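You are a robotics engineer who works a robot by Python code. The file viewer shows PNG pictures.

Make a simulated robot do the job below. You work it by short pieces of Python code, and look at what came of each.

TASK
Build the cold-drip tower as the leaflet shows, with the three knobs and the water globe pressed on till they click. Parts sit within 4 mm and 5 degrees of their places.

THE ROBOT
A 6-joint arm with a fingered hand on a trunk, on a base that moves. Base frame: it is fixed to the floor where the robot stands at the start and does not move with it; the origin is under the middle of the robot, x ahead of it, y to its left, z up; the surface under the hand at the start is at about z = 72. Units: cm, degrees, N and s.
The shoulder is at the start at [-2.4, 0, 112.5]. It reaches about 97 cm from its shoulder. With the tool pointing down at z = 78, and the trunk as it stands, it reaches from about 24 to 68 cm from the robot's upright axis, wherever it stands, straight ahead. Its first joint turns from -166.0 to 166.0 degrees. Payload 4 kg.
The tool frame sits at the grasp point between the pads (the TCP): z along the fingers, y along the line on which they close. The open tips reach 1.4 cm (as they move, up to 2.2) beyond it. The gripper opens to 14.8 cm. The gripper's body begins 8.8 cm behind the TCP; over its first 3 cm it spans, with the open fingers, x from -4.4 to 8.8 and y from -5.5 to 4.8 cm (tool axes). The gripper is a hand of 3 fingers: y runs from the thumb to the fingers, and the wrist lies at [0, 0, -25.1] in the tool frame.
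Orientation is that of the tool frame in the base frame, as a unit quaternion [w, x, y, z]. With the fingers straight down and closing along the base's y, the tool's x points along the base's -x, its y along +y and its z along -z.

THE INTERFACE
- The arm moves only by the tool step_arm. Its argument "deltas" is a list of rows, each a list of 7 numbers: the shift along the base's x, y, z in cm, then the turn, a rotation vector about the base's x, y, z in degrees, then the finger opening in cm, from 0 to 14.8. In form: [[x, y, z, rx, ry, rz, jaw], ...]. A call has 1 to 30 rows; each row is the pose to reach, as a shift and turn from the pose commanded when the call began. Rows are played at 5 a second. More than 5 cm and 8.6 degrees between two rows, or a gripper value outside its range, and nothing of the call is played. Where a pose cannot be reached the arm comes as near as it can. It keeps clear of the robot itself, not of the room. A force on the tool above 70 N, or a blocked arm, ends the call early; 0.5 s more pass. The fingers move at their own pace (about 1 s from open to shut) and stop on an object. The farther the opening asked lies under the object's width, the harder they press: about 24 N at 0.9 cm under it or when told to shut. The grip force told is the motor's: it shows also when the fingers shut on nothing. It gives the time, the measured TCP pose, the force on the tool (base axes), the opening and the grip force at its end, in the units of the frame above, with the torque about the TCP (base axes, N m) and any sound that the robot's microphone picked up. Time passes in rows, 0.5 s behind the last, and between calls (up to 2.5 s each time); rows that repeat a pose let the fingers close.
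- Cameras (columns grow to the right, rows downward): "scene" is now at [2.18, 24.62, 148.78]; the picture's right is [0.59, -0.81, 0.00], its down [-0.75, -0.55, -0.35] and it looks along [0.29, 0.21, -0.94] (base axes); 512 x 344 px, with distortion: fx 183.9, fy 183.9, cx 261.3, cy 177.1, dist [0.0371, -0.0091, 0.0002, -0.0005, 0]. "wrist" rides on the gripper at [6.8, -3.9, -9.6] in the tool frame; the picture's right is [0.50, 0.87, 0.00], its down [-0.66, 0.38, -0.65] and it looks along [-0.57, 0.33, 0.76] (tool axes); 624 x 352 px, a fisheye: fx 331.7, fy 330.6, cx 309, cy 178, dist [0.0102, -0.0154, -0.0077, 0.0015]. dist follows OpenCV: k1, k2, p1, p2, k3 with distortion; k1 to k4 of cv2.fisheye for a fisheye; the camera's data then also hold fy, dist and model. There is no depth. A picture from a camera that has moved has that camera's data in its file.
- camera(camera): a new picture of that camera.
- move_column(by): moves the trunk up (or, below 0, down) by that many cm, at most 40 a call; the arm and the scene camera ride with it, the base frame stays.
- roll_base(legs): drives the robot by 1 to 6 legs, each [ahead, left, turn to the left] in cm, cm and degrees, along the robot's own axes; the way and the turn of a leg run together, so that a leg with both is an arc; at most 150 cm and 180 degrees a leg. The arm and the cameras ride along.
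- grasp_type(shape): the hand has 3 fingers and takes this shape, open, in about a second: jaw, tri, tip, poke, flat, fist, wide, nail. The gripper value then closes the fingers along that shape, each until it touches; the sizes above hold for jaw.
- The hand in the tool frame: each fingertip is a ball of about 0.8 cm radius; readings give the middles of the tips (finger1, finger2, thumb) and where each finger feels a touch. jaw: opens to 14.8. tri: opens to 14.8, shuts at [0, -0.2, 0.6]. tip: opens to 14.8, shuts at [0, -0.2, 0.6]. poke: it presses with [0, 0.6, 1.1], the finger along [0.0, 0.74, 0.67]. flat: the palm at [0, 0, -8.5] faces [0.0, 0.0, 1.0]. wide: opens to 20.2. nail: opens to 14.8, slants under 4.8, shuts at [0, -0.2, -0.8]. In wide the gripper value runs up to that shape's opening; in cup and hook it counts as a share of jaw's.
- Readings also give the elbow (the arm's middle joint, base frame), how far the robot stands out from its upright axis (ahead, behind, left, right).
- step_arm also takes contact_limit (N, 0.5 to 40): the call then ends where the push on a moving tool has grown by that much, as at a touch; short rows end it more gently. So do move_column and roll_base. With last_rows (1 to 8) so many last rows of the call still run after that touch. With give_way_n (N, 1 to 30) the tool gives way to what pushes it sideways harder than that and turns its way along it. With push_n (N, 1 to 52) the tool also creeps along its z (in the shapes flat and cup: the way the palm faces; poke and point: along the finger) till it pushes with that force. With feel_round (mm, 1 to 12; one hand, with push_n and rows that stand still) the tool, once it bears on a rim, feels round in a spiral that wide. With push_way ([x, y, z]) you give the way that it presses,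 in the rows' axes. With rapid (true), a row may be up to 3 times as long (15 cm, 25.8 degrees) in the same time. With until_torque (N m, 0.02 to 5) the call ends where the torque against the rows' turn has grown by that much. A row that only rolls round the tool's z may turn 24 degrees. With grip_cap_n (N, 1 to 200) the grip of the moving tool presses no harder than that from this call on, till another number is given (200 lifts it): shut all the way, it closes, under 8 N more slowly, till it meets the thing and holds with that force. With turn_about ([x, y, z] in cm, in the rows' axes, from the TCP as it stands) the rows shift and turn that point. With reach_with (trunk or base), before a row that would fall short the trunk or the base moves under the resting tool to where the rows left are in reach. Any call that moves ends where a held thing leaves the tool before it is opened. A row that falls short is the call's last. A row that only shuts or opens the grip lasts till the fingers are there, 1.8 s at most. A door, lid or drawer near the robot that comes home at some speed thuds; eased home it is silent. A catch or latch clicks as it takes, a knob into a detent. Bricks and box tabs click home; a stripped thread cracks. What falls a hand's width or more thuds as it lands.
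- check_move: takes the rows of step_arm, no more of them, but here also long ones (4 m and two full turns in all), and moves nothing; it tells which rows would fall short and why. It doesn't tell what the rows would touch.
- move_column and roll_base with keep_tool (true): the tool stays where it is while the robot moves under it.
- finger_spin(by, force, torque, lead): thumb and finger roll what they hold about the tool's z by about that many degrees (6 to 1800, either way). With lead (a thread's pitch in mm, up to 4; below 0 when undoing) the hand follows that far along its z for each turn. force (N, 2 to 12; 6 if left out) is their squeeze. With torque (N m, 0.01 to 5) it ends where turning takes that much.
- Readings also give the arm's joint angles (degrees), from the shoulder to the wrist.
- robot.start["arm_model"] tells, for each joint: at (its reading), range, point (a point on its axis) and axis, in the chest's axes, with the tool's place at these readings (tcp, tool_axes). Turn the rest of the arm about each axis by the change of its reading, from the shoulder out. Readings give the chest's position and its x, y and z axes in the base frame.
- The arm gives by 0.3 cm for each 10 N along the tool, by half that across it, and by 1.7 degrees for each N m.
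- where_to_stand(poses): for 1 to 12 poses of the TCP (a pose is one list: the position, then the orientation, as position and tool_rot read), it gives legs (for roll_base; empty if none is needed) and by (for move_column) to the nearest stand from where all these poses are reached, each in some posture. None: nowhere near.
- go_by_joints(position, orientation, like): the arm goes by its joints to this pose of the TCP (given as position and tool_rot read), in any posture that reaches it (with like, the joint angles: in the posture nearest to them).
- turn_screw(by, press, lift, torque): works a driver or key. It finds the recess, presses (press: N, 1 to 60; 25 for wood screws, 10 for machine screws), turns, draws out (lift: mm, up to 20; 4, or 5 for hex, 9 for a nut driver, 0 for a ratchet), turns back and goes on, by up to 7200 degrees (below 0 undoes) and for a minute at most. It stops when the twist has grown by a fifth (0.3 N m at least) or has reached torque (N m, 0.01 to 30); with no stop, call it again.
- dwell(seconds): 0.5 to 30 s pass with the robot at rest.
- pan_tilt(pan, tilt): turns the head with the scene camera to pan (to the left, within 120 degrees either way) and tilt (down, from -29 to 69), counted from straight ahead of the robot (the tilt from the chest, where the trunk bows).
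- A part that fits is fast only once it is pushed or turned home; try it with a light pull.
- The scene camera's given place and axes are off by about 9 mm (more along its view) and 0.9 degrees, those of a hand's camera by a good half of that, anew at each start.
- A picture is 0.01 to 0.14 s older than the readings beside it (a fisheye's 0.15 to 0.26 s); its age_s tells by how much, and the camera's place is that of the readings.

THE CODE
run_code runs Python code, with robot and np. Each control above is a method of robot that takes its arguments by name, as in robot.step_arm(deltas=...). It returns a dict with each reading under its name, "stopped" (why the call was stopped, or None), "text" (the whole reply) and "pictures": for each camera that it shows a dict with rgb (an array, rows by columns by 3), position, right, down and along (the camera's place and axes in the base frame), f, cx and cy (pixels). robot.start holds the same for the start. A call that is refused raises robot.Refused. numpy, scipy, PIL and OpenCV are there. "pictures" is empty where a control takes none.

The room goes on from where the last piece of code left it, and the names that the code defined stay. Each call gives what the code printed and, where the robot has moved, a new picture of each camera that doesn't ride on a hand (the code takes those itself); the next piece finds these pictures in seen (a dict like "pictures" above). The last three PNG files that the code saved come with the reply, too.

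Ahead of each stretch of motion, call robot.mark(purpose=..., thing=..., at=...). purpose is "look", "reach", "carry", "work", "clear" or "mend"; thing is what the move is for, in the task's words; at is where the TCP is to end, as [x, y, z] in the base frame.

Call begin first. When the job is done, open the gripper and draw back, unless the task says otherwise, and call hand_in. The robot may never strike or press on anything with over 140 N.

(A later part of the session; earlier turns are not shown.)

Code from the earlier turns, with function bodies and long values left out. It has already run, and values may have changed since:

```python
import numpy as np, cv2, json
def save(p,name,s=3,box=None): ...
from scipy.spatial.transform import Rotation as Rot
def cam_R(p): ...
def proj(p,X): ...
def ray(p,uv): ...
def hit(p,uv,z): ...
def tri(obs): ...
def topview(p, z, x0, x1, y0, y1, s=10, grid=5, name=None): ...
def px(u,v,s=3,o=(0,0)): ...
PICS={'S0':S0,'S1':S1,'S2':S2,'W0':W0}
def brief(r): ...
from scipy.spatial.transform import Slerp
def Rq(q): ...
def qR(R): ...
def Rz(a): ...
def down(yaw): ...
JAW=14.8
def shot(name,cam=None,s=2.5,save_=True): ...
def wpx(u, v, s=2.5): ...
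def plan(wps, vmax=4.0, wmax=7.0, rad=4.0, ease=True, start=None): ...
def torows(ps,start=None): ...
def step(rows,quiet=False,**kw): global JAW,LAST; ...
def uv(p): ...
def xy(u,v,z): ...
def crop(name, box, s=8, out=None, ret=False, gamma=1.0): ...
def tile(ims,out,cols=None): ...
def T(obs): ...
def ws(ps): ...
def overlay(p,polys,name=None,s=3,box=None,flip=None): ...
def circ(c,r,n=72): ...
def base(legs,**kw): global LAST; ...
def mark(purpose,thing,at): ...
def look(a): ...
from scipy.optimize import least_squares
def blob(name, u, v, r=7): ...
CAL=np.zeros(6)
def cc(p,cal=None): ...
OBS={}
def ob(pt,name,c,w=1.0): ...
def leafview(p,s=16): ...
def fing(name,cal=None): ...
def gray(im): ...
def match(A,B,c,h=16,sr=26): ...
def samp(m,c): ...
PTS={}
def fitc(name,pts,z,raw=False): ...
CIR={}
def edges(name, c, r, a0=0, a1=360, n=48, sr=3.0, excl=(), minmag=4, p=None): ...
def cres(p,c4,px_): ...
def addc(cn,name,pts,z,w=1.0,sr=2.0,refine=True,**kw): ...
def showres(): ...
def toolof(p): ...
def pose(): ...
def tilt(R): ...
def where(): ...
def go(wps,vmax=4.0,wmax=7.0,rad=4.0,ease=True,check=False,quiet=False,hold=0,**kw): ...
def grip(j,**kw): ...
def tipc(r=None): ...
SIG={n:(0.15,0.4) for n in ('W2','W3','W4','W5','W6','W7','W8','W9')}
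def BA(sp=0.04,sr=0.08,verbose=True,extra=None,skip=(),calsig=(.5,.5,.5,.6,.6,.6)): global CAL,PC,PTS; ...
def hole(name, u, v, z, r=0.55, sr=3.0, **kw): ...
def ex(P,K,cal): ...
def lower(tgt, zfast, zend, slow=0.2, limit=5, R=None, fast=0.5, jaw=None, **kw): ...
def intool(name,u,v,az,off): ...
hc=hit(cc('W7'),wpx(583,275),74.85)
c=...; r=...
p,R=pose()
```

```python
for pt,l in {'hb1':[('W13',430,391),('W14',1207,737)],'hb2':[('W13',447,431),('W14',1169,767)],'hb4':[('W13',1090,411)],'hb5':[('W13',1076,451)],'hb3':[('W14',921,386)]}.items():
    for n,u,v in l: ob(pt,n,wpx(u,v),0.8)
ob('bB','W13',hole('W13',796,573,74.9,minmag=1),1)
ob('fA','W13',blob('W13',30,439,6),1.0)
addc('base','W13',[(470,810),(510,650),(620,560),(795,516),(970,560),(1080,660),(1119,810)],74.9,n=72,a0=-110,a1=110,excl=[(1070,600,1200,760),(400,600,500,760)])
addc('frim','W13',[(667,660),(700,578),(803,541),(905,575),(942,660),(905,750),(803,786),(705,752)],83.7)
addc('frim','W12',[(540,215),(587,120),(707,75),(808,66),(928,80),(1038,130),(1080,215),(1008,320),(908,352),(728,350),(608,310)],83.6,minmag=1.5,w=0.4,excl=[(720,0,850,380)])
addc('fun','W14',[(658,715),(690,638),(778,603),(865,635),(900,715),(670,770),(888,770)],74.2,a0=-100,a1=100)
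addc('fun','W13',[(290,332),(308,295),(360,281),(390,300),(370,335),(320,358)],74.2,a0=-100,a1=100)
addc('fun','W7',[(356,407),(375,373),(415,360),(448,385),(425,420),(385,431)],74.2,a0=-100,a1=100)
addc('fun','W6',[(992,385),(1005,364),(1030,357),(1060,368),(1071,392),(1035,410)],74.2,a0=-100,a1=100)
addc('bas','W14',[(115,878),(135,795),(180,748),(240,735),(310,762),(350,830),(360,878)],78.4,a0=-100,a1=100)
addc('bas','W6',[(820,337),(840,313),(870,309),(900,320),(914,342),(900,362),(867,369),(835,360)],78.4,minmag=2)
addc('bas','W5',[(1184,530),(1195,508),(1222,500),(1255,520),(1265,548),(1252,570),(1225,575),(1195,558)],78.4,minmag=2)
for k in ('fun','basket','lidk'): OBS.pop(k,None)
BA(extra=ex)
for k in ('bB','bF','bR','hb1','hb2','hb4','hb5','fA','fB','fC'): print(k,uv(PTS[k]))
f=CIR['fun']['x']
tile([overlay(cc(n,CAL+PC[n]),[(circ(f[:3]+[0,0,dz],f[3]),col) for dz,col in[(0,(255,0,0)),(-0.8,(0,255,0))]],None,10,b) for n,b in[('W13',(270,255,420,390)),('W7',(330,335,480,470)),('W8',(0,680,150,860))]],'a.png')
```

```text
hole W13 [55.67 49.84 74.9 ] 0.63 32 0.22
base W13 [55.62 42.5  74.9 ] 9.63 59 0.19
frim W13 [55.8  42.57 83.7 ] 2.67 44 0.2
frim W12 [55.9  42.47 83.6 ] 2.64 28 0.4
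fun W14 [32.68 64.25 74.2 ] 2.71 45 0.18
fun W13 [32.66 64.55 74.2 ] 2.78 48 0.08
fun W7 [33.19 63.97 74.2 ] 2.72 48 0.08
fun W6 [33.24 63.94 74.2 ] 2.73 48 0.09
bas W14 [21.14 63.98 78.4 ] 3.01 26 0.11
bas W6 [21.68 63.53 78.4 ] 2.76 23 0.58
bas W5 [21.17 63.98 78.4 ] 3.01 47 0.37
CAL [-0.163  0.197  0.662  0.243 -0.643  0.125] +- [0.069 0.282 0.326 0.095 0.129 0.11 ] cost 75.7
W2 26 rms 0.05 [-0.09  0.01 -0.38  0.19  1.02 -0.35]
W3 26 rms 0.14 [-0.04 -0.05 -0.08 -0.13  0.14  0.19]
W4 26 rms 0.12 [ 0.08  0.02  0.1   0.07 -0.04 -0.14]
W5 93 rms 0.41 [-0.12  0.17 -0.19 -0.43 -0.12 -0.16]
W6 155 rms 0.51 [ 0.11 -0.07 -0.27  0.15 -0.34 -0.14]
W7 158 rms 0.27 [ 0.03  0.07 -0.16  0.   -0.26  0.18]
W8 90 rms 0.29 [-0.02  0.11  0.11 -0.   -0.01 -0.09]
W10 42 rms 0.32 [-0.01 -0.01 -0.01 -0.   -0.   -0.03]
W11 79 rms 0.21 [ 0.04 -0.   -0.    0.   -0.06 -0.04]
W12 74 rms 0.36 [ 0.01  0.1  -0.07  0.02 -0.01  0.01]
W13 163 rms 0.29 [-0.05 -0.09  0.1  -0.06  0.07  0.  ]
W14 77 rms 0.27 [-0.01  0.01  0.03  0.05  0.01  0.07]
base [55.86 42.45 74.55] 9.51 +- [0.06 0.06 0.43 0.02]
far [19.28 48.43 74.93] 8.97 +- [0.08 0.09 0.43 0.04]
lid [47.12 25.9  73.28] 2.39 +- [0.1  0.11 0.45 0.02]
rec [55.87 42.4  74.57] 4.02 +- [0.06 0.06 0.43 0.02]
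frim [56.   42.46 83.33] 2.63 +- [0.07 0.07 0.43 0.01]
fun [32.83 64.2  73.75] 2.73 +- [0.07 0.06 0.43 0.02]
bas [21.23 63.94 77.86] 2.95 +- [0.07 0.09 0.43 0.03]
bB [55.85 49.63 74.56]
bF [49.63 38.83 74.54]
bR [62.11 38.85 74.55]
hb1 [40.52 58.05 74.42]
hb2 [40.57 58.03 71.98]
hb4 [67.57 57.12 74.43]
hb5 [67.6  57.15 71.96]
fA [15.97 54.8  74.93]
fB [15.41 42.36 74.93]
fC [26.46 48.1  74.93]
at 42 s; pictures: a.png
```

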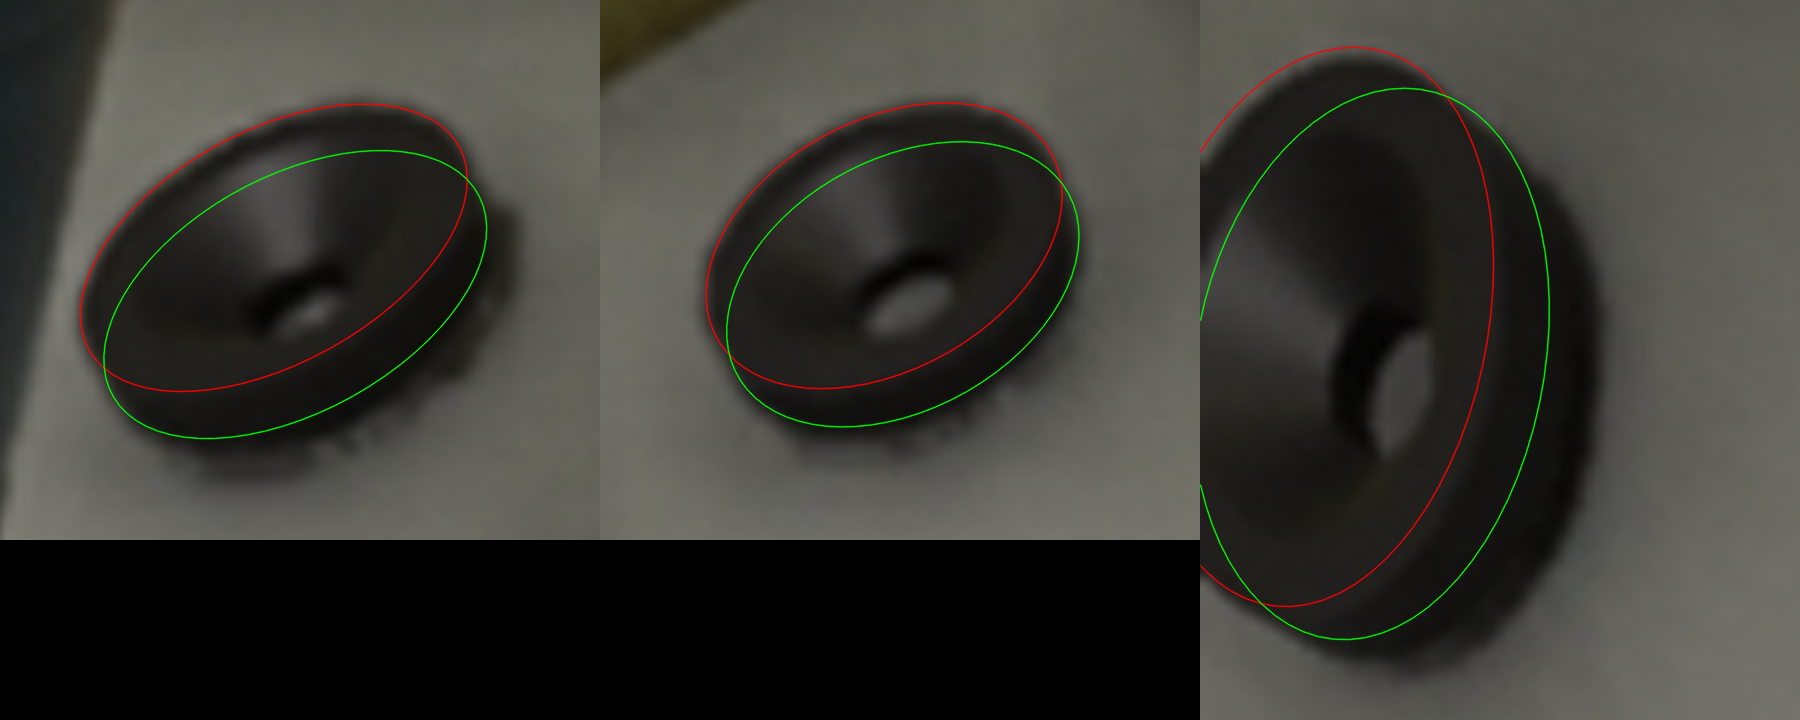

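```python
GC=np.array([0.03,-0.25,0])
def at(c,R,z,g=None):
    q=np.array([c[0],c[1],z])-R.apply(GC if g is None else np.array([g[0],g[1],0])); q[2]=z; return q
R=look(-30); tg=at(CIR['fun']['x'],R,74.05)
mark('reach','funnel',tg)
go([(tg+[0,0,4],R,7.2),(tg,R,7.0)],vmax=2.5,hold=1); where(); shot('W15')
grip(0,grip_cap_n=10); where(); print(tipc()); shot('W16');
```

```text
{'t': 43.5, 'stopped': None, 'position': [64.77, 31.69, 74.05], 'tool_rot': [0.001, 0.062, 0.998, 0.0], 'contact_force': [0.3, 0.7, 0.3], 'moment': [-0.01, -0.01, 0.01], 'grip_width': 7.02, 'grasp_force': 0.0}
  | joint angles: [20.3, 71.2, 0.0, 47.8, 3.3, 53.7, -51.4]
  | joints allow a turn about the tool's z of: [220.0, -120.0]
  | robot x, y, heading: [9.12, -3.48, 53.7]
tool [32.62 64.45 74.03] tilt [-0.04  0.15] reading [32.43 64.4  74.05] [0.1  0.06] tips [[3.73, 2.29, 0.64], [-3.72, 2.11, 0.6], [0.02, -4.24, 0.66]]
{'t': 44.8, 'stopped': None, 'position': [64.75, 31.69, 74.1], 'tool_rot': [0.001, 0.062, 0.998, 0.001], 'contact_force': [0.0, -0.3, 0.1], 'moment': [-0.01, -0.01, -0.01], 'grip_width': 5.02, 'grasp_force': 10.2}
  | mean force: [-0.18, 0.09, -0.17]
  | touch: [[2.21, 1.32, 0.57], [-2.42, 1.29, 0.56], [0.04, -2.92, 0.62]]
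  | joint angles: [20.3, 71.1, 0.0, 48.0, 3.3, 53.6, -51.4]
  | joints allow a turn about the tool's z of: [220.0, -120.0]
  | robot x, y, heading: [9.12, -3.48, 53.7]
tool [32.61 64.43 74.08] tilt [-0.03  0.18] reading [32.42 64.39 74.1 ] [0.03 0.16] tips [[2.75, 1.54, 0.61], [-2.93, 1.6, 0.67], [-0.01, -3.39, 0.59]]
(array([-0.10761733, -0.09777407,  0.62333333]), np.float64(2.4936728311257923))
at 45 s; pictures: scene, W15.png, W16.png
```

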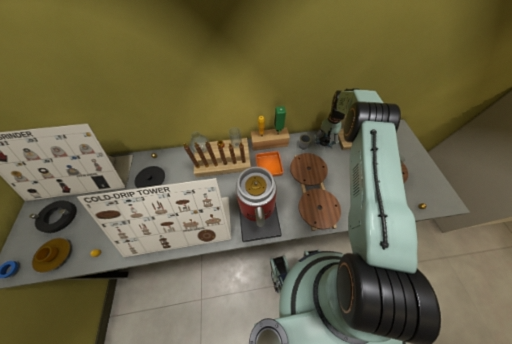

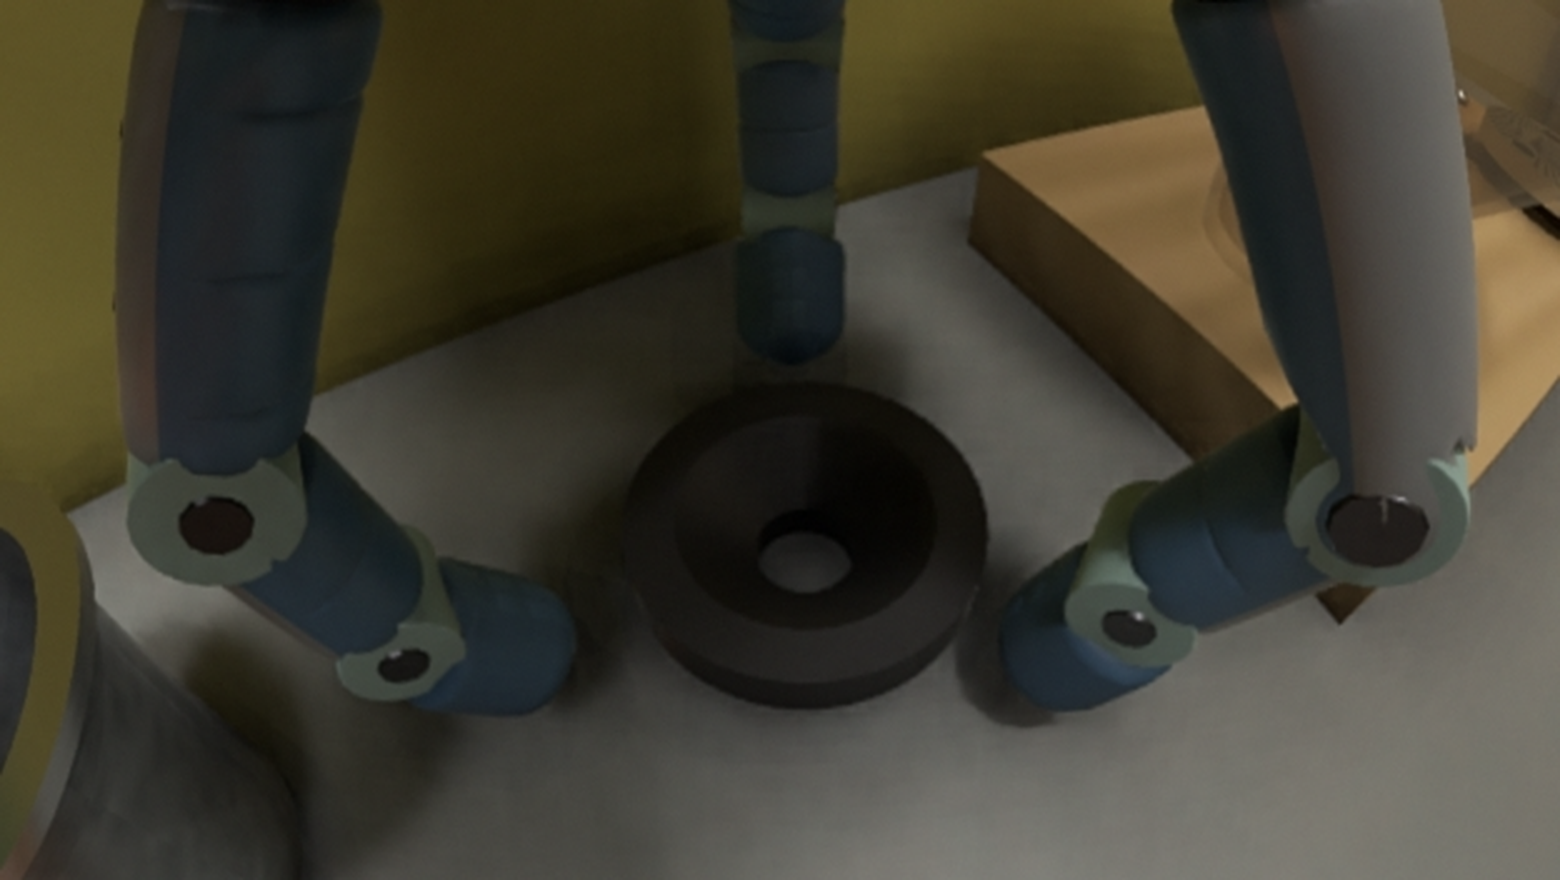

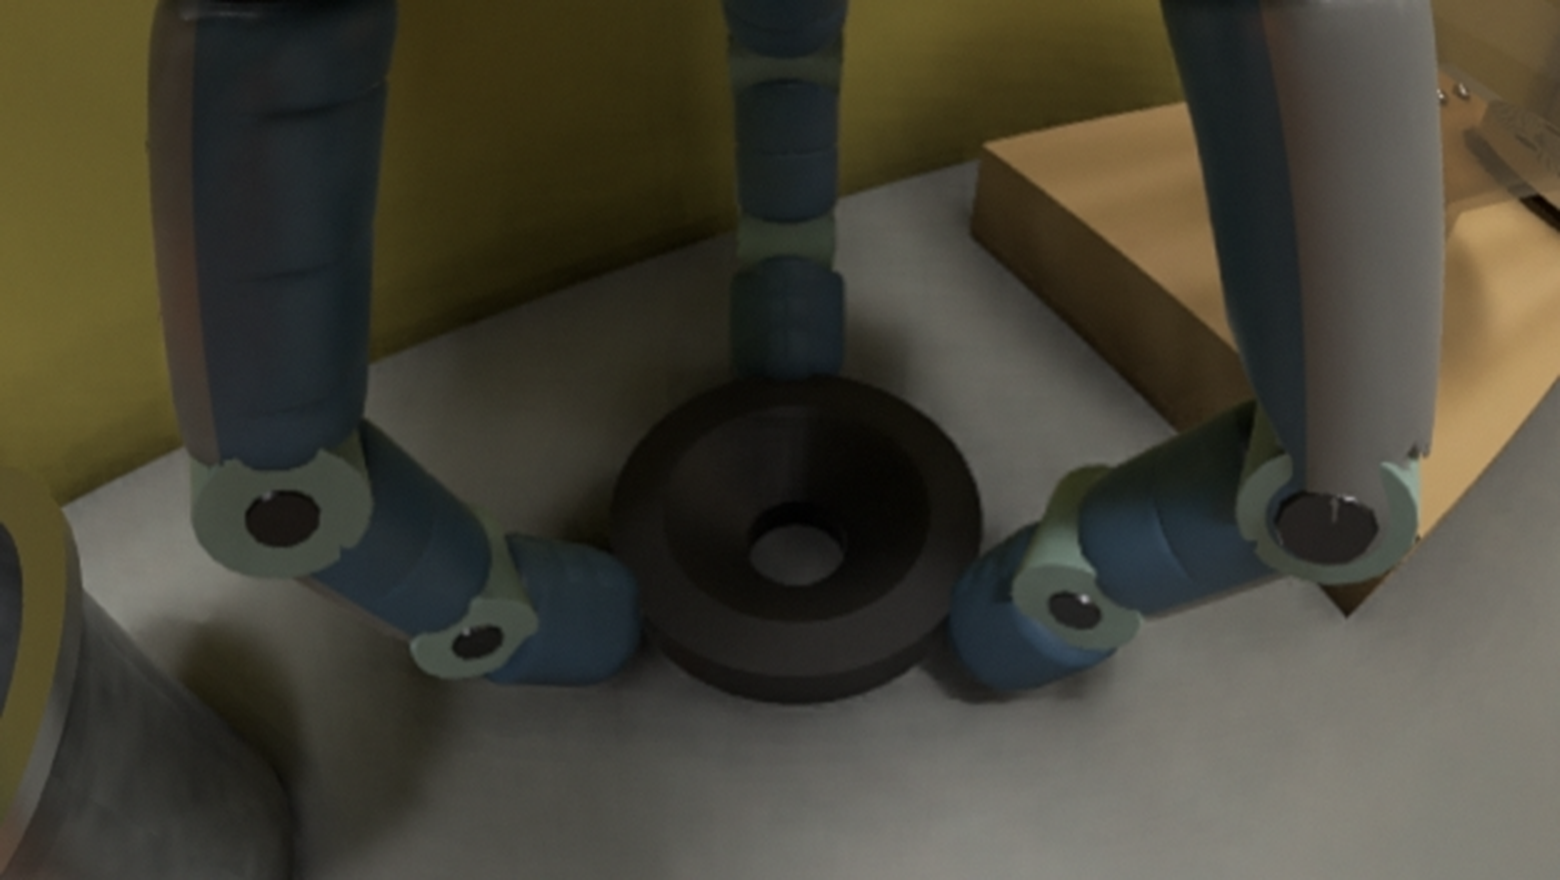

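```python
SIG.update({'W13':(0.12,0.12),'W14':(0.12,0.12),'W15':(0.15,0.15),'W11':(0.06,0.15),'W12':(0.08,0.1)})
import re
_src_plan=plan
def plan(wps,vmax=4.0,wmax=7.0,rad=4.0,ease=True,start=None):
    p0,R0=start or pose()
    P=[p0];Rs=[R0];J=[JAW]
    for w in wps:
        P.append(np.array(w[0],float)); Rs.append(w[1] if len(w)>1 and w[1] is not None else Rs[-1]); J.append(w[2] if len(w)>2 and w[2] is not None else J[-1])
    P=np.array(P)
    seg=[max(np.linalg.norm(P[i+1]-P[i])/vmax,np.degrees((Rs[i+1]*Rs[i].inv()).magnitude())/wmax,1e-3) for i in range(len(P)-1)]
    T=np.concatenate([[0],np.cumsum(seg)]); sl=Slerp(T,Rot.concatenate(Rs))
    def lin(t): return np.array([np.interp(t,T,P[:,k]) for k in range(3)])
    def at_(t):
        for i in range(1,len(P)-1):
            l0=np.linalg.norm(P[i]-P[i-1]);l1=np.linalg.norm(P[i+1]-P[i])
            if l0<1e-6 or l1<1e-6: continue
            a=min(rad/l0,0.45)*seg[i-1]; b=min(rad/l1,0.45)*seg[i]
            if T[i]-a<t<T[i]+b:
                s=(t-(T[i]-a))/(a+b); A=lin(T[i]-a);B=lin(T[i]+b)
                return (1-s)**2*A+2*s*(1-s)*P[i]+s*s*B
        return lin(t)
    tot=T[-1]
    if ease:
        head=[0.4,0.8]; tail=[0.65,0.3,0.08,0.015] if ease!='flow' else [0.7,0.35]
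        w=np.array(head+[1.0]*max(0,int(np.ceil(tot-sum(head)-sum(tail))))+tail)
        if tot<0.8: w=np.array([0.6,0.3,0.08,0.02]) if ease!='flow' else np.array([0.6,0.4])
        ts=np.cumsum(w)/w.sum()*tot
    else:
        n=max(1,int(np.ceil(tot-1e-6))); ts=np.arange(1,n+1)/n*tot
    ts=np.minimum(ts,tot)
    return [(at_(t),sl(t),float(np.interp(t,T,J))) for t in ts]
def meas(name,pts,z,sr=2.0,r=None,show=True,**kw):
    # circle from edges; with r known, z is fitted too
    p=cc(name); c,r0=fitc(name,pts,z)
    for it in range(3):
        e=edges(name,c,r0,sr=sr if it==0 else 1.5,**kw)
        if r is None:
            s=least_squares(lambda x:cres(p,np.array([x[0],x[1],z,x[2]]),e),[c[0],c[1],r0],loss='soft_l1',f_scale=0.3); c=np.array([s.x[0],s.x[1],z]); r0=s.x[2]
        else:
            s=least_squares(lambda x:cres(p,np.array([*x,r]),e),c,loss='soft_l1',f_scale=0.3); c=s.x; r0=r
    P,R=toolof(name)
    if show: print('circle',name,uv(c),'r',round(r0,3),'n',len(e),'err',np.round(np.abs(s.fun).mean(),2),'in tool',np.round(R.inv().apply(c-P),2))
    return c,r0
funpts=[(610,525),(650,430),(795,373),(935,425),(983,525),(930,625),(800,672),(665,625)]
c,_=meas('W16',funpts,73.75,a0=-100,a1=100,excl=[(725,300,850,400)]); meas('W16',funpts,73.75,r=2.73,a0=-100,a1=100,excl=[(725,300,850,400)])
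P,R=toolof('W16'); gF=R.inv().apply(c-P)
FL=CIR['frim']['x'].copy(); Rn=look(-60); tg=at(FL,Rn,87.2,gF)
mark('carry','funnel',at(FL,Rn,84.5,gF))
go([(P+xy(-0.2,-0.3,16.5),R),(xy(38,52,92),look(-40)),(tg+[0,0,3],Rn),(tg,Rn)],rad=3,hold=1); where(); print(tipc()); shot('W17');
```

```text
circle W16 [32.64 64.18 73.75] r 2.697 n 36 err 0.08 in tool [ 0.1  -0.24  0.33]
circle W16 [32.69 64.25 73.63] r 2.73 n 36 err 0.08 in tool [ 0.03 -0.2   0.45]
{'t': 48.8, 'stopped': None, 'position': [70.47, -0.02, 87.08], 'tool_rot': [0.0, 0.319, 0.948, -0.003], 'contact_force': [0.0, -0.4, 0.1], 'moment': [-0.01, -0.01, -0.01], 'grip_width': 5.14, 'grasp_force': 10.2}
  | touch: [[2.17, 1.28, 0.64], [-2.41, 1.31, 0.63], [0.03, -2.84, 0.5]]
  | joint angles: [48.9, 50.7, 0.0, 72.1, 6.8, 52.5, -52.0]
  | joints allow a turn about the tool's z of: [220.0, -120.0]
  | robot x, y, heading: [9.12, -3.48, 53.7]
tool [56.   42.73 87.25] tilt [ 0.15 -0.35] reading [56.14 42.59 87.08] [ 0.11 -0.33] tips [[2.68, 1.42, 0.6], [-2.79, 1.52, 0.54], [-0.06, -3.39, 0.54]]
(array([-0.08534998, -0.19014367,  0.56      ]), np.float64(2.399956739641837))
at 49 s; pictures: scene, W17.png
```

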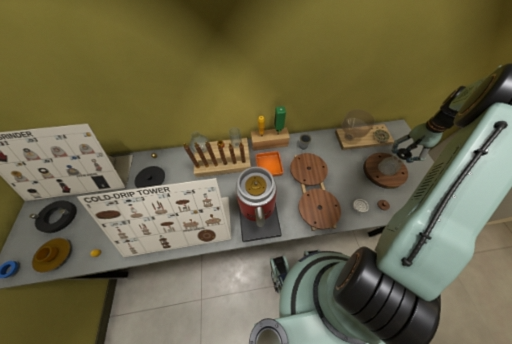

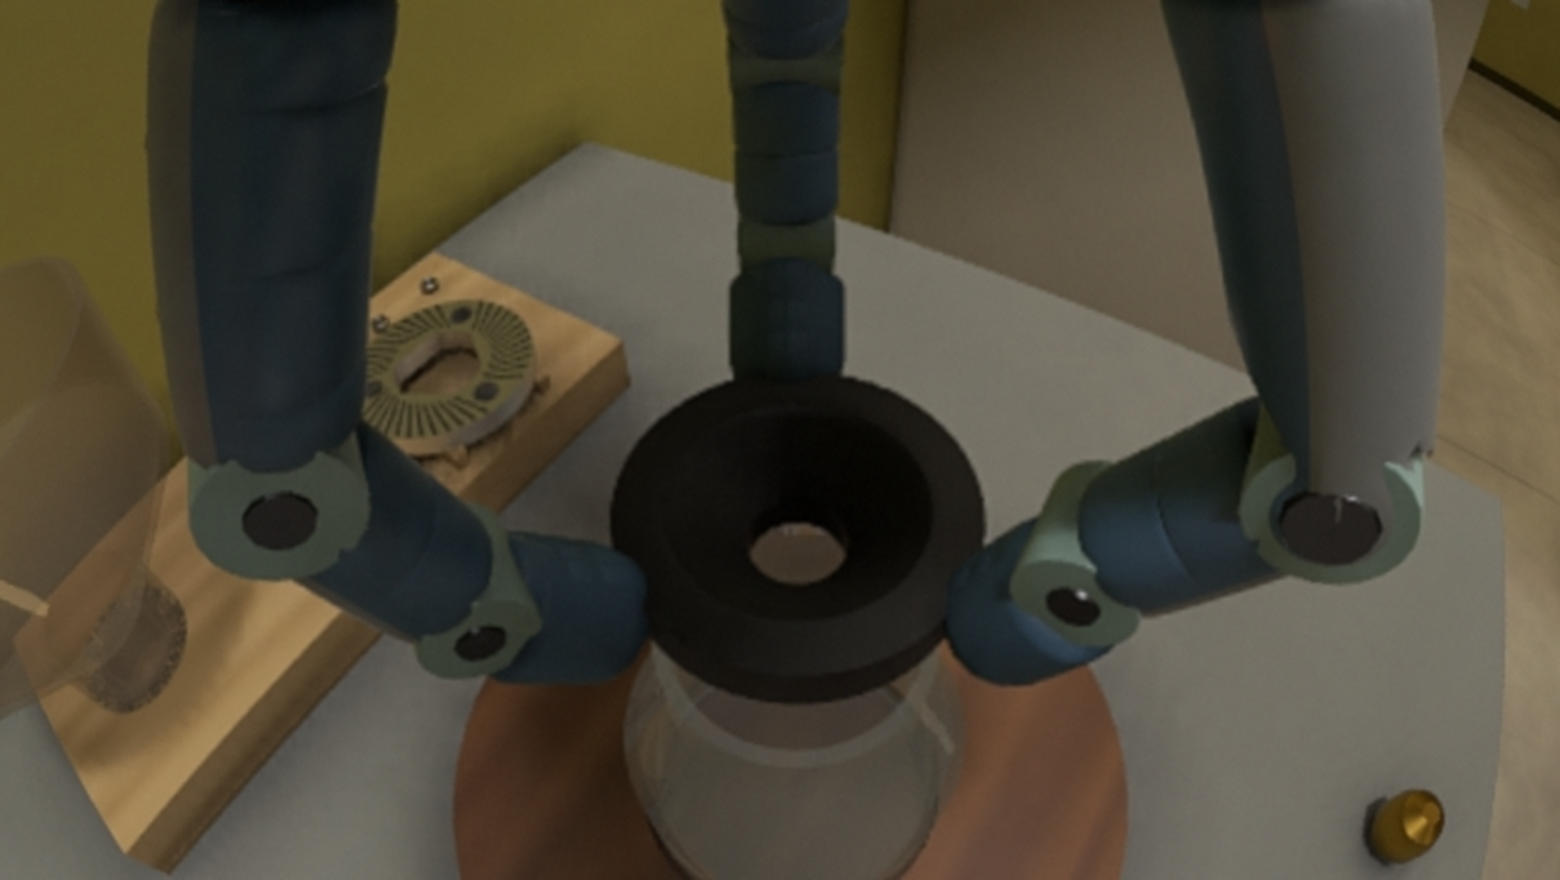

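```python
cF,_=meas('W17',funpts,86.92,a0=-100,a1=100,excl=[(725,300,850,400)])
overlay(cc('W17'),[(circ(FL[:3],2.63),(255,0,0)),(circ(CIR['base']['x'][:3],9.51),(0,255,0))],'a.png',5,(430,560,1150,880));
cB,_=meas('W17',[(452,800),(460,878),(480,690),(1090,670),(1129,800),(1120,878)],74.55,a0=40,a1=320,n=90,excl=[(480,400,1085,690)])
cR,_=meas('W17',[(657,675),(690,722),(740,755),(795,767),(850,757),(900,722),(930,680)],83.33,a0=110,a1=250,minmag=1.5)
```

```text
circle W17 [55.94 42.47 86.92] r 2.721 n 37 err 0.1 in tool [ 0.06 -0.26  0.34]
circle W17 [55.69 42.38 74.55] r 9.458 n 24 err 0.09 in tool [ 0.33 -0.27 12.71]
circle W17 [55.79 42.38 83.33] r 2.605 n 46 err 0.23 in tool [ 0.21 -0.32  3.93]
at 49 s; pictures: a.png
```

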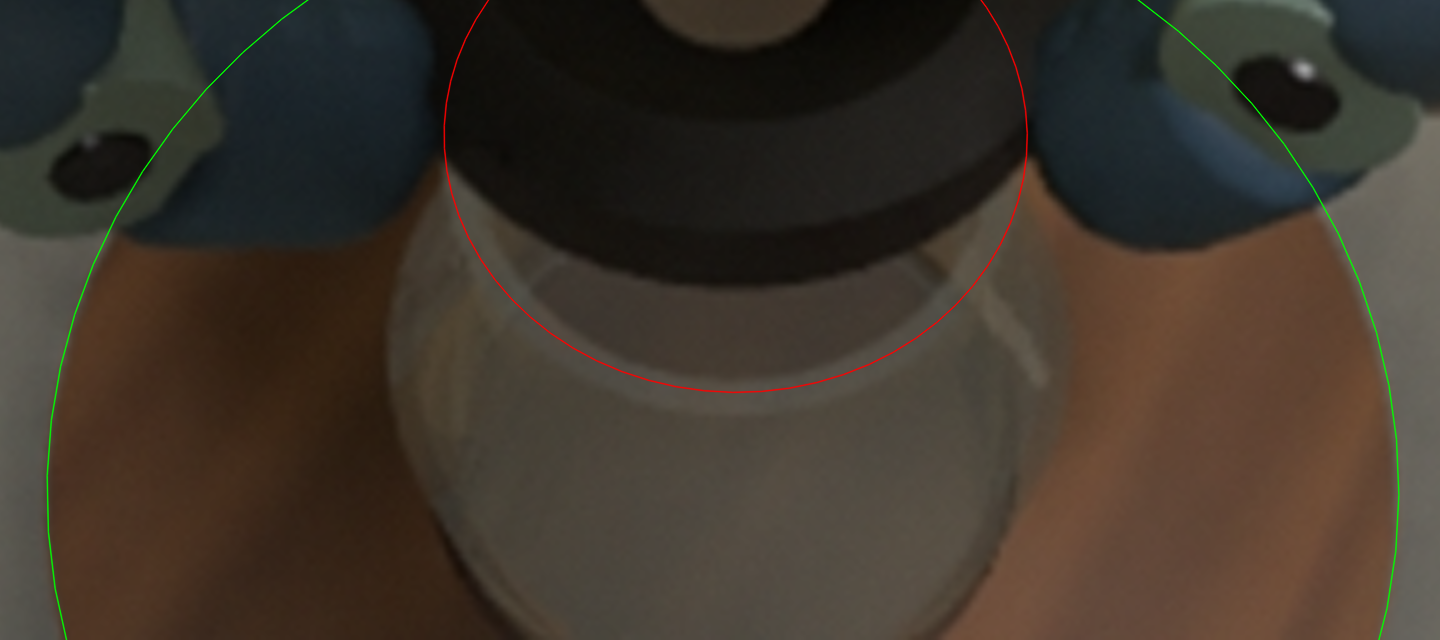

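```python
p,R=pose()
lower(p+np.r_[(cR-cF)[:2],0],85.9,83.9,slow=0.17,limit=3,R=look(-60)); where(); print(tipc()); shot('W18');
```

```text
{'t': 51.5, 'stopped': "stopped in row 11: the force on the tool changed by as much as was asked; the commanded pose now lies on the row's line, as far along as the tool got", 'position': [70.2, 0.04, 84.74], 'tool_rot': [-0.002, 0.318, 0.948, 0.002], 'contact_force': [-0.7, 0.2, 0.7], 'moment': [-0.02, 0.01, 0.0], 'grip_width': 5.2, 'grasp_force': 10.0}
  | touch: [[2.22, 1.32, 0.6], [-2.25, 1.32, 0.53], [0.01, -2.9, 0.49]]
  | joint angles: [48.9, 52.7, 0.0, 72.7, 7.9, 50.0, -53.0]
  | joints allow a turn about the tool's z of: [220.0, -120.0]
  | robot x, y, heading: [9.13, -3.48, 53.7]
  | stopped in row 11: the force on the tool changed by as much as was asked; the commanded pose now lies on the row's line, as far along as the tool got
tool [55.95 42.68 85.01] tilt [-0.3  0.2] reading [55.89 42.47 84.74] [-0.29  0.14] tips [[2.68, 1.42, 0.6], [-2.82, 1.65, 0.5], [-0.06, -3.39, 0.54]]
(array([-0.14082096, -0.15854481,  0.54666667]), np.float64(2.432465722414479))
at 52 s; pictures: scene, W18.png
```

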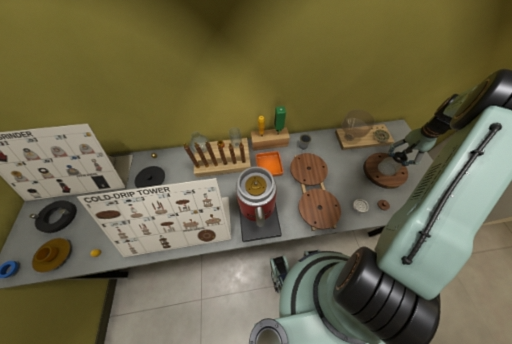

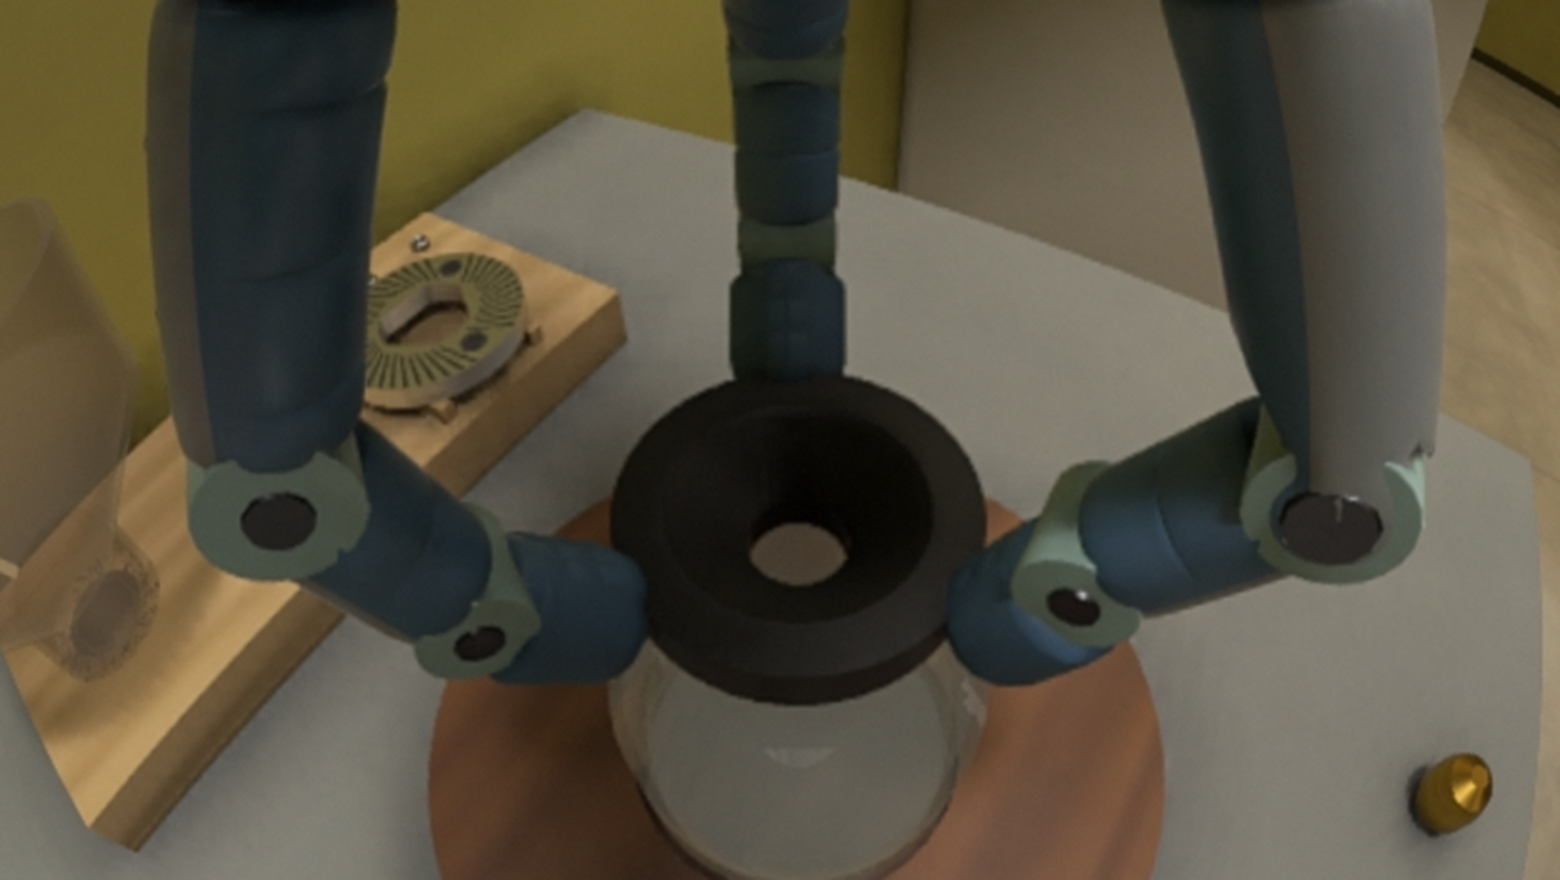

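```python
def corner(name,u,v,win=4):
    g=cv2.cvtColor(PICS[name]['rgb'],cv2.COLOR_RGB2GRAY).astype(np.float32)
    return wpx(u,v)
for pt,l in {'hb1':[('W17',125,851),('W18',89,827)],'hb2':[('W17',170,874),('W18',136,853),('W16',1348,619)],'hb4':[('W17',623,340),('W18',618,292)],'hb5':[('W17',631,383),('W18',628,338)],'hb3':[('W16',984,145)],
  'hb6':[('W16',971,234),('W14',914,442)],'hb7':[('W17',435,253),('W18',428,212),('W13',1039,230),('W11',1050,118),('W12',1076,44)],'tc':[('W17',587,142),('W18',588,108),('W13',1249,246),('W7',880,80)]}.items():
    for n,u,v in l: ob(pt,n,wpx(u,v),0.8 if pt!='tc' else 0.4)
for pt,l in {'bu1':[('W17',461,315),('W18',451,267),('W13',995,287),('W12',1034,64)],'bu2':[('W17',486,392),('W18',475,342),('W13',948,353)],'sc3':[('W17',430,286),('W18',420,242),('W13',1008,251),('W11',1018,135),('W12',1043,53)]}.items():
    for n,u,v in l: ob(pt,n,wpx(u,v),0.8)
addc('base','W17',[(452,800),(460,878),(480,690),(1090,670),(1129,800),(1120,878)],74.55,a0=40,a1=320,n=90,excl=[(480,400,1085,690)])
addc('base','W18',[(428,780),(440,878),(445,690),(565,527),(600,503),(1000,500),(1135,650),(1165,780),(1153,878)],74.55,n=120,excl=[(400,530,620,688),(608,300,990,690),(1025,500,1140,648)])
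BA(extra=ex,sp=0.08,sr=0.12)
for n in ('W16','W17','W18'):
    print(n,'true tool',uv(toolof(cc(n,PC[n]))[0]),'by camera',uv(toolof(n)[0]),'reading',uv(PICS[n]['r']['position']))
```

```text
base W17 [55.69 42.38 74.55] 9.46 24 0.12
base W18 [55.83 42.46 74.55] 9.52 29 0.1
CAL [-0.131  0.239  0.695  0.23  -0.63   0.041] +- [0.073 0.285 0.327 0.098 0.134 0.123] cost 70.7
W2 26 rms 0.06 [-0.13  0.   -0.39  0.24  1.07 -0.33]
W3 26 rms 0.14 [-0.04 -0.04 -0.08 -0.12  0.14  0.2 ]
W4 26 rms 0.12 [ 0.08  0.01  0.1   0.06 -0.04 -0.13]
W5 93 rms 0.43 [-0.21  0.17 -0.1  -0.44 -0.08 -0.13]
W6 155 rms 0.49 [ 0.08 -0.07 -0.18  0.15 -0.3  -0.1 ]
W7 160 rms 0.29 [ 0.06  0.04 -0.11  0.01 -0.24  0.22]
W8 90 rms 0.28 [ 0.01  0.07  0.11 -0.03  0.01 -0.06]
W10 42 rms 0.31 [ 0.01 -0.06 -0.03 -0.01 -0.01 -0.01]
W11 83 rms 0.21 [ 0.04 -0.01  0.03 -0.05 -0.08 -0.08]
W12 80 rms 0.29 [ 0.01  0.09 -0.05 -0.04 -0.02 -0.  ]
W13 173 rms 0.21 [-0.08 -0.17  0.22 -0.01  0.01 -0.  ]
W14 79 rms 0.29 [-0.05 -0.03  0.12  0.06  0.03  0.12]
W16 6 rms 0.18 [-0.02  0.05 -0.03  0.02  0.02  0.03]
W17 42 rms 0.22 [-0.03  0.07 -0.01  0.08  0.03 -0.09]
W18 47 rms 0.21 [-0.02 -0.05  0.03 -0.02  0.    0.02]
base [55.82 42.47 74.55] 9.49 +- [0.07 0.07 0.43 0.03]
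far [19.32 48.49 74.91] 8.95 +- [0.1  0.11 0.43 0.04]
lid [47.08 25.97 73.28] 2.38 +- [0.11 0.12 0.45 0.02]
rec [55.83 42.43 74.56] 4.01 +- [0.07 0.07 0.43 0.02]
frim [55.98 42.48 83.34] 2.61 +- [0.08 0.08 0.43 0.02]
fun [32.87 64.23 73.74] 2.72 +- [0.09 0.09 0.43 0.02]
bas [21.3  64.01 77.8 ] 2.94 +- [0.11 0.11 0.43 0.03]
W16 true tool [32.64 64.44 74.14] by camera [32.61 64.43 74.08] reading [32.42 64.39 74.1 ]
W17 true tool [56.07 42.73 87.32] by camera [56.   42.73 87.25] reading [56.14 42.59 87.08]
W18 true tool [55.94 42.66 84.95] by camera [55.95 42.68 85.01] reading [55.89 42.47 84.74]
at 52 s; pictures: none, as the robot has not moved
```

```python
p,R=pose()
mark('clear','funnel',p+[0,0,6])
step([[0,0,-0.12,0,0,0,JAW],[0,0,-0.15,0,0,0,6.8]],quiet=True)
go([(p+[0,0,6.5],look(-50),6.5)],hold=1,quiet=True); shot('W19')
def V(n): return cc(n,CAL+PC.get(n,np.zeros(6)))
for z in (94,96,98,100):
    c,r=fitc('W5',[(388,878),(420,785),(500,715),(600,690),(700,710),(790,780),(835,878)],z); print('grinder W5',uv(c),round(r,2),end=' | ')
    c,r=fitc('W6',[(0,505),(40,462),(75,443),(160,610),(110,680),(50,725),(0,738)],z); print('W6',uv(c),round(r,2))
rodsW5=[(304,321),(362,329),(427,338),(518,391),(600,401),(687,418)]
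feetW5=[(405,517),(457,528),(513,540),(574,555),(641,570),(710,582)]
for a,b in zip(rodsW5,feetW5):
    f=hit(V('W5'),wpx(*b),75.9); d=ray(V('W5'),wpx(*a))[0]; o=V('W5')['position']; t=((f-o)[:2]@d[:2])/(d[:2]@d[:2]); print('foot',uv(f),'tip',uv(o+t*d))
print(uv(PTS['rk1']),uv(PTS['rk2']))
```

```text
grinder W5 [-8.25 34.94 94.  ] 7.0 | W6 [-8.83 35.71 94.  ] 6.53
grinder W5 [-7.75 34.72 96.  ] 6.44 | W6 [-6.02 34.65 96.  ] 5.82
grinder W5 [-7.24 34.49 98.  ] 5.89 | W6 [-3.2 33.6 98. ] 5.11
grinder W5 [ -6.74  34.27 100.  ] 5.33 | W6 [ -0.39  32.54 100.  ] 4.4
foot [-33.46  57.19  75.9 ] tip [-33.26  57.44  93.79]
foot [-29.16  57.19  75.9 ] tip [-29.02  57.35  93.71]
foot [-24.84  57.14  75.9 ] tip [-24.75  57.22  93.68]
foot [-20.38  56.91  75.9 ] tip [-20.2   57.04  90.81]
foot [-15.8   56.72  75.9 ] tip [-15.6   56.83  91.11]
foot [-11.37  56.72  75.9 ] tip [-11.26  56.76  90.81]
[-8.59 53.38 72.03] [-7.93 70.8  76.39]
at 54 s; pictures: scene, W19.png
```

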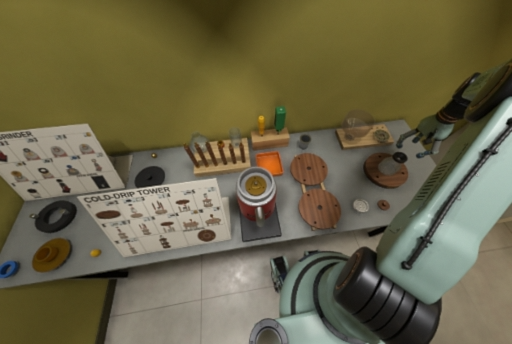

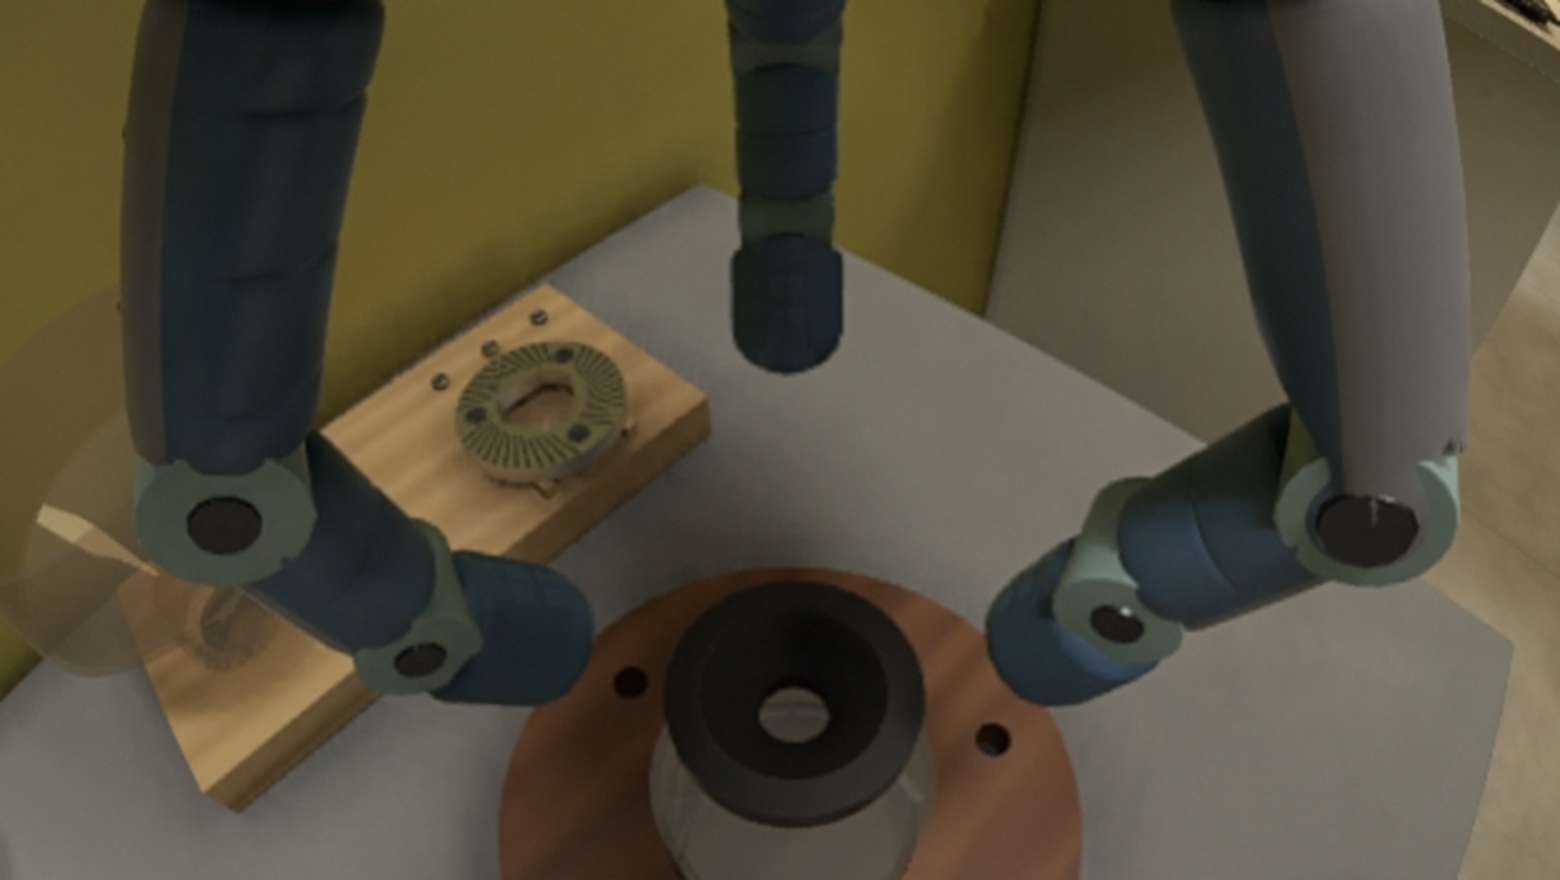

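```python
meas('W19',[(664,700),(700,620),(795,581),(890,620),(925,700),(890,775),(700,775)],84.34,r=2.72,a0=-100,a1=100)
ob('bB','W19',hole('W19',631,682,74.55),2); ob('bR','W19',hole('W19',993,739,74.55),2)
for pt,l in {'hb1':[('W19',204,793)],'hb2':[('W19',239,813)],'hb4':[('W19',709,397)],'hb5':[('W19',711,435)],'hb7':[('W19',545,283)],'bu1':[('W19',564,355)],'bu2':[('W19',578,433)],'sc3':[('W19',539,317)]}.items():
    for n,u,v in l: ob(pt,n,wpx(u,v),0.8)
R=look(30); tg=at(xy(-11.3,56.7,0),R,95.5)
mark('reach','lower rod',at(xy(-11.3,56.7,0),R,87.6))
go([(xy(42,46,99),look(-30),5.5),(xy(-2,55,100),look(20),4),(tg,R,3.8)],vmax=4.5,rad=6,hold=1); where(); shot('W20');
```

```text
circle W19 [55.88 42.36 84.75] r 2.72 n 48 err 0.09 in tool [ 0.22 -0.25  6.72]
hole W19 [55.81 49.6  74.55] 0.598 32 0.08
hole W19 [62.08 38.84 74.55] 0.594 32 0.05
{'t': 58.5, 'stopped': None, 'position': [25.08, 52.33, 95.47], 'tool_rot': [-0.001, -0.442, 0.897, -0.001], 'contact_force': [0.8, 0.3, 0.0], 'moment': [-0.01, -0.03, 0.03], 'grip_width': 3.74, 'grasp_force': 0.1}
  | joint angles: [-20.4, 37.5, 0.0, 79.0, -3.1, 56.7, -67.0]
  | joints allow a turn about the tool's z of: [240.0, -100.0]
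  | robot x, y, heading: [9.12, -3.48, 53.7]
tool [-11.54  56.71  95.55] tilt [ 0.06 -0.32] reading [-11.66  56.85  95.47] [ 0.05 -0.15] tips [[2.33, 1.27, 0.58], [-2.35, 1.39, 0.57], [0.02, -2.73, 0.62]]
at 59 s; pictures: scene, W20.png
```

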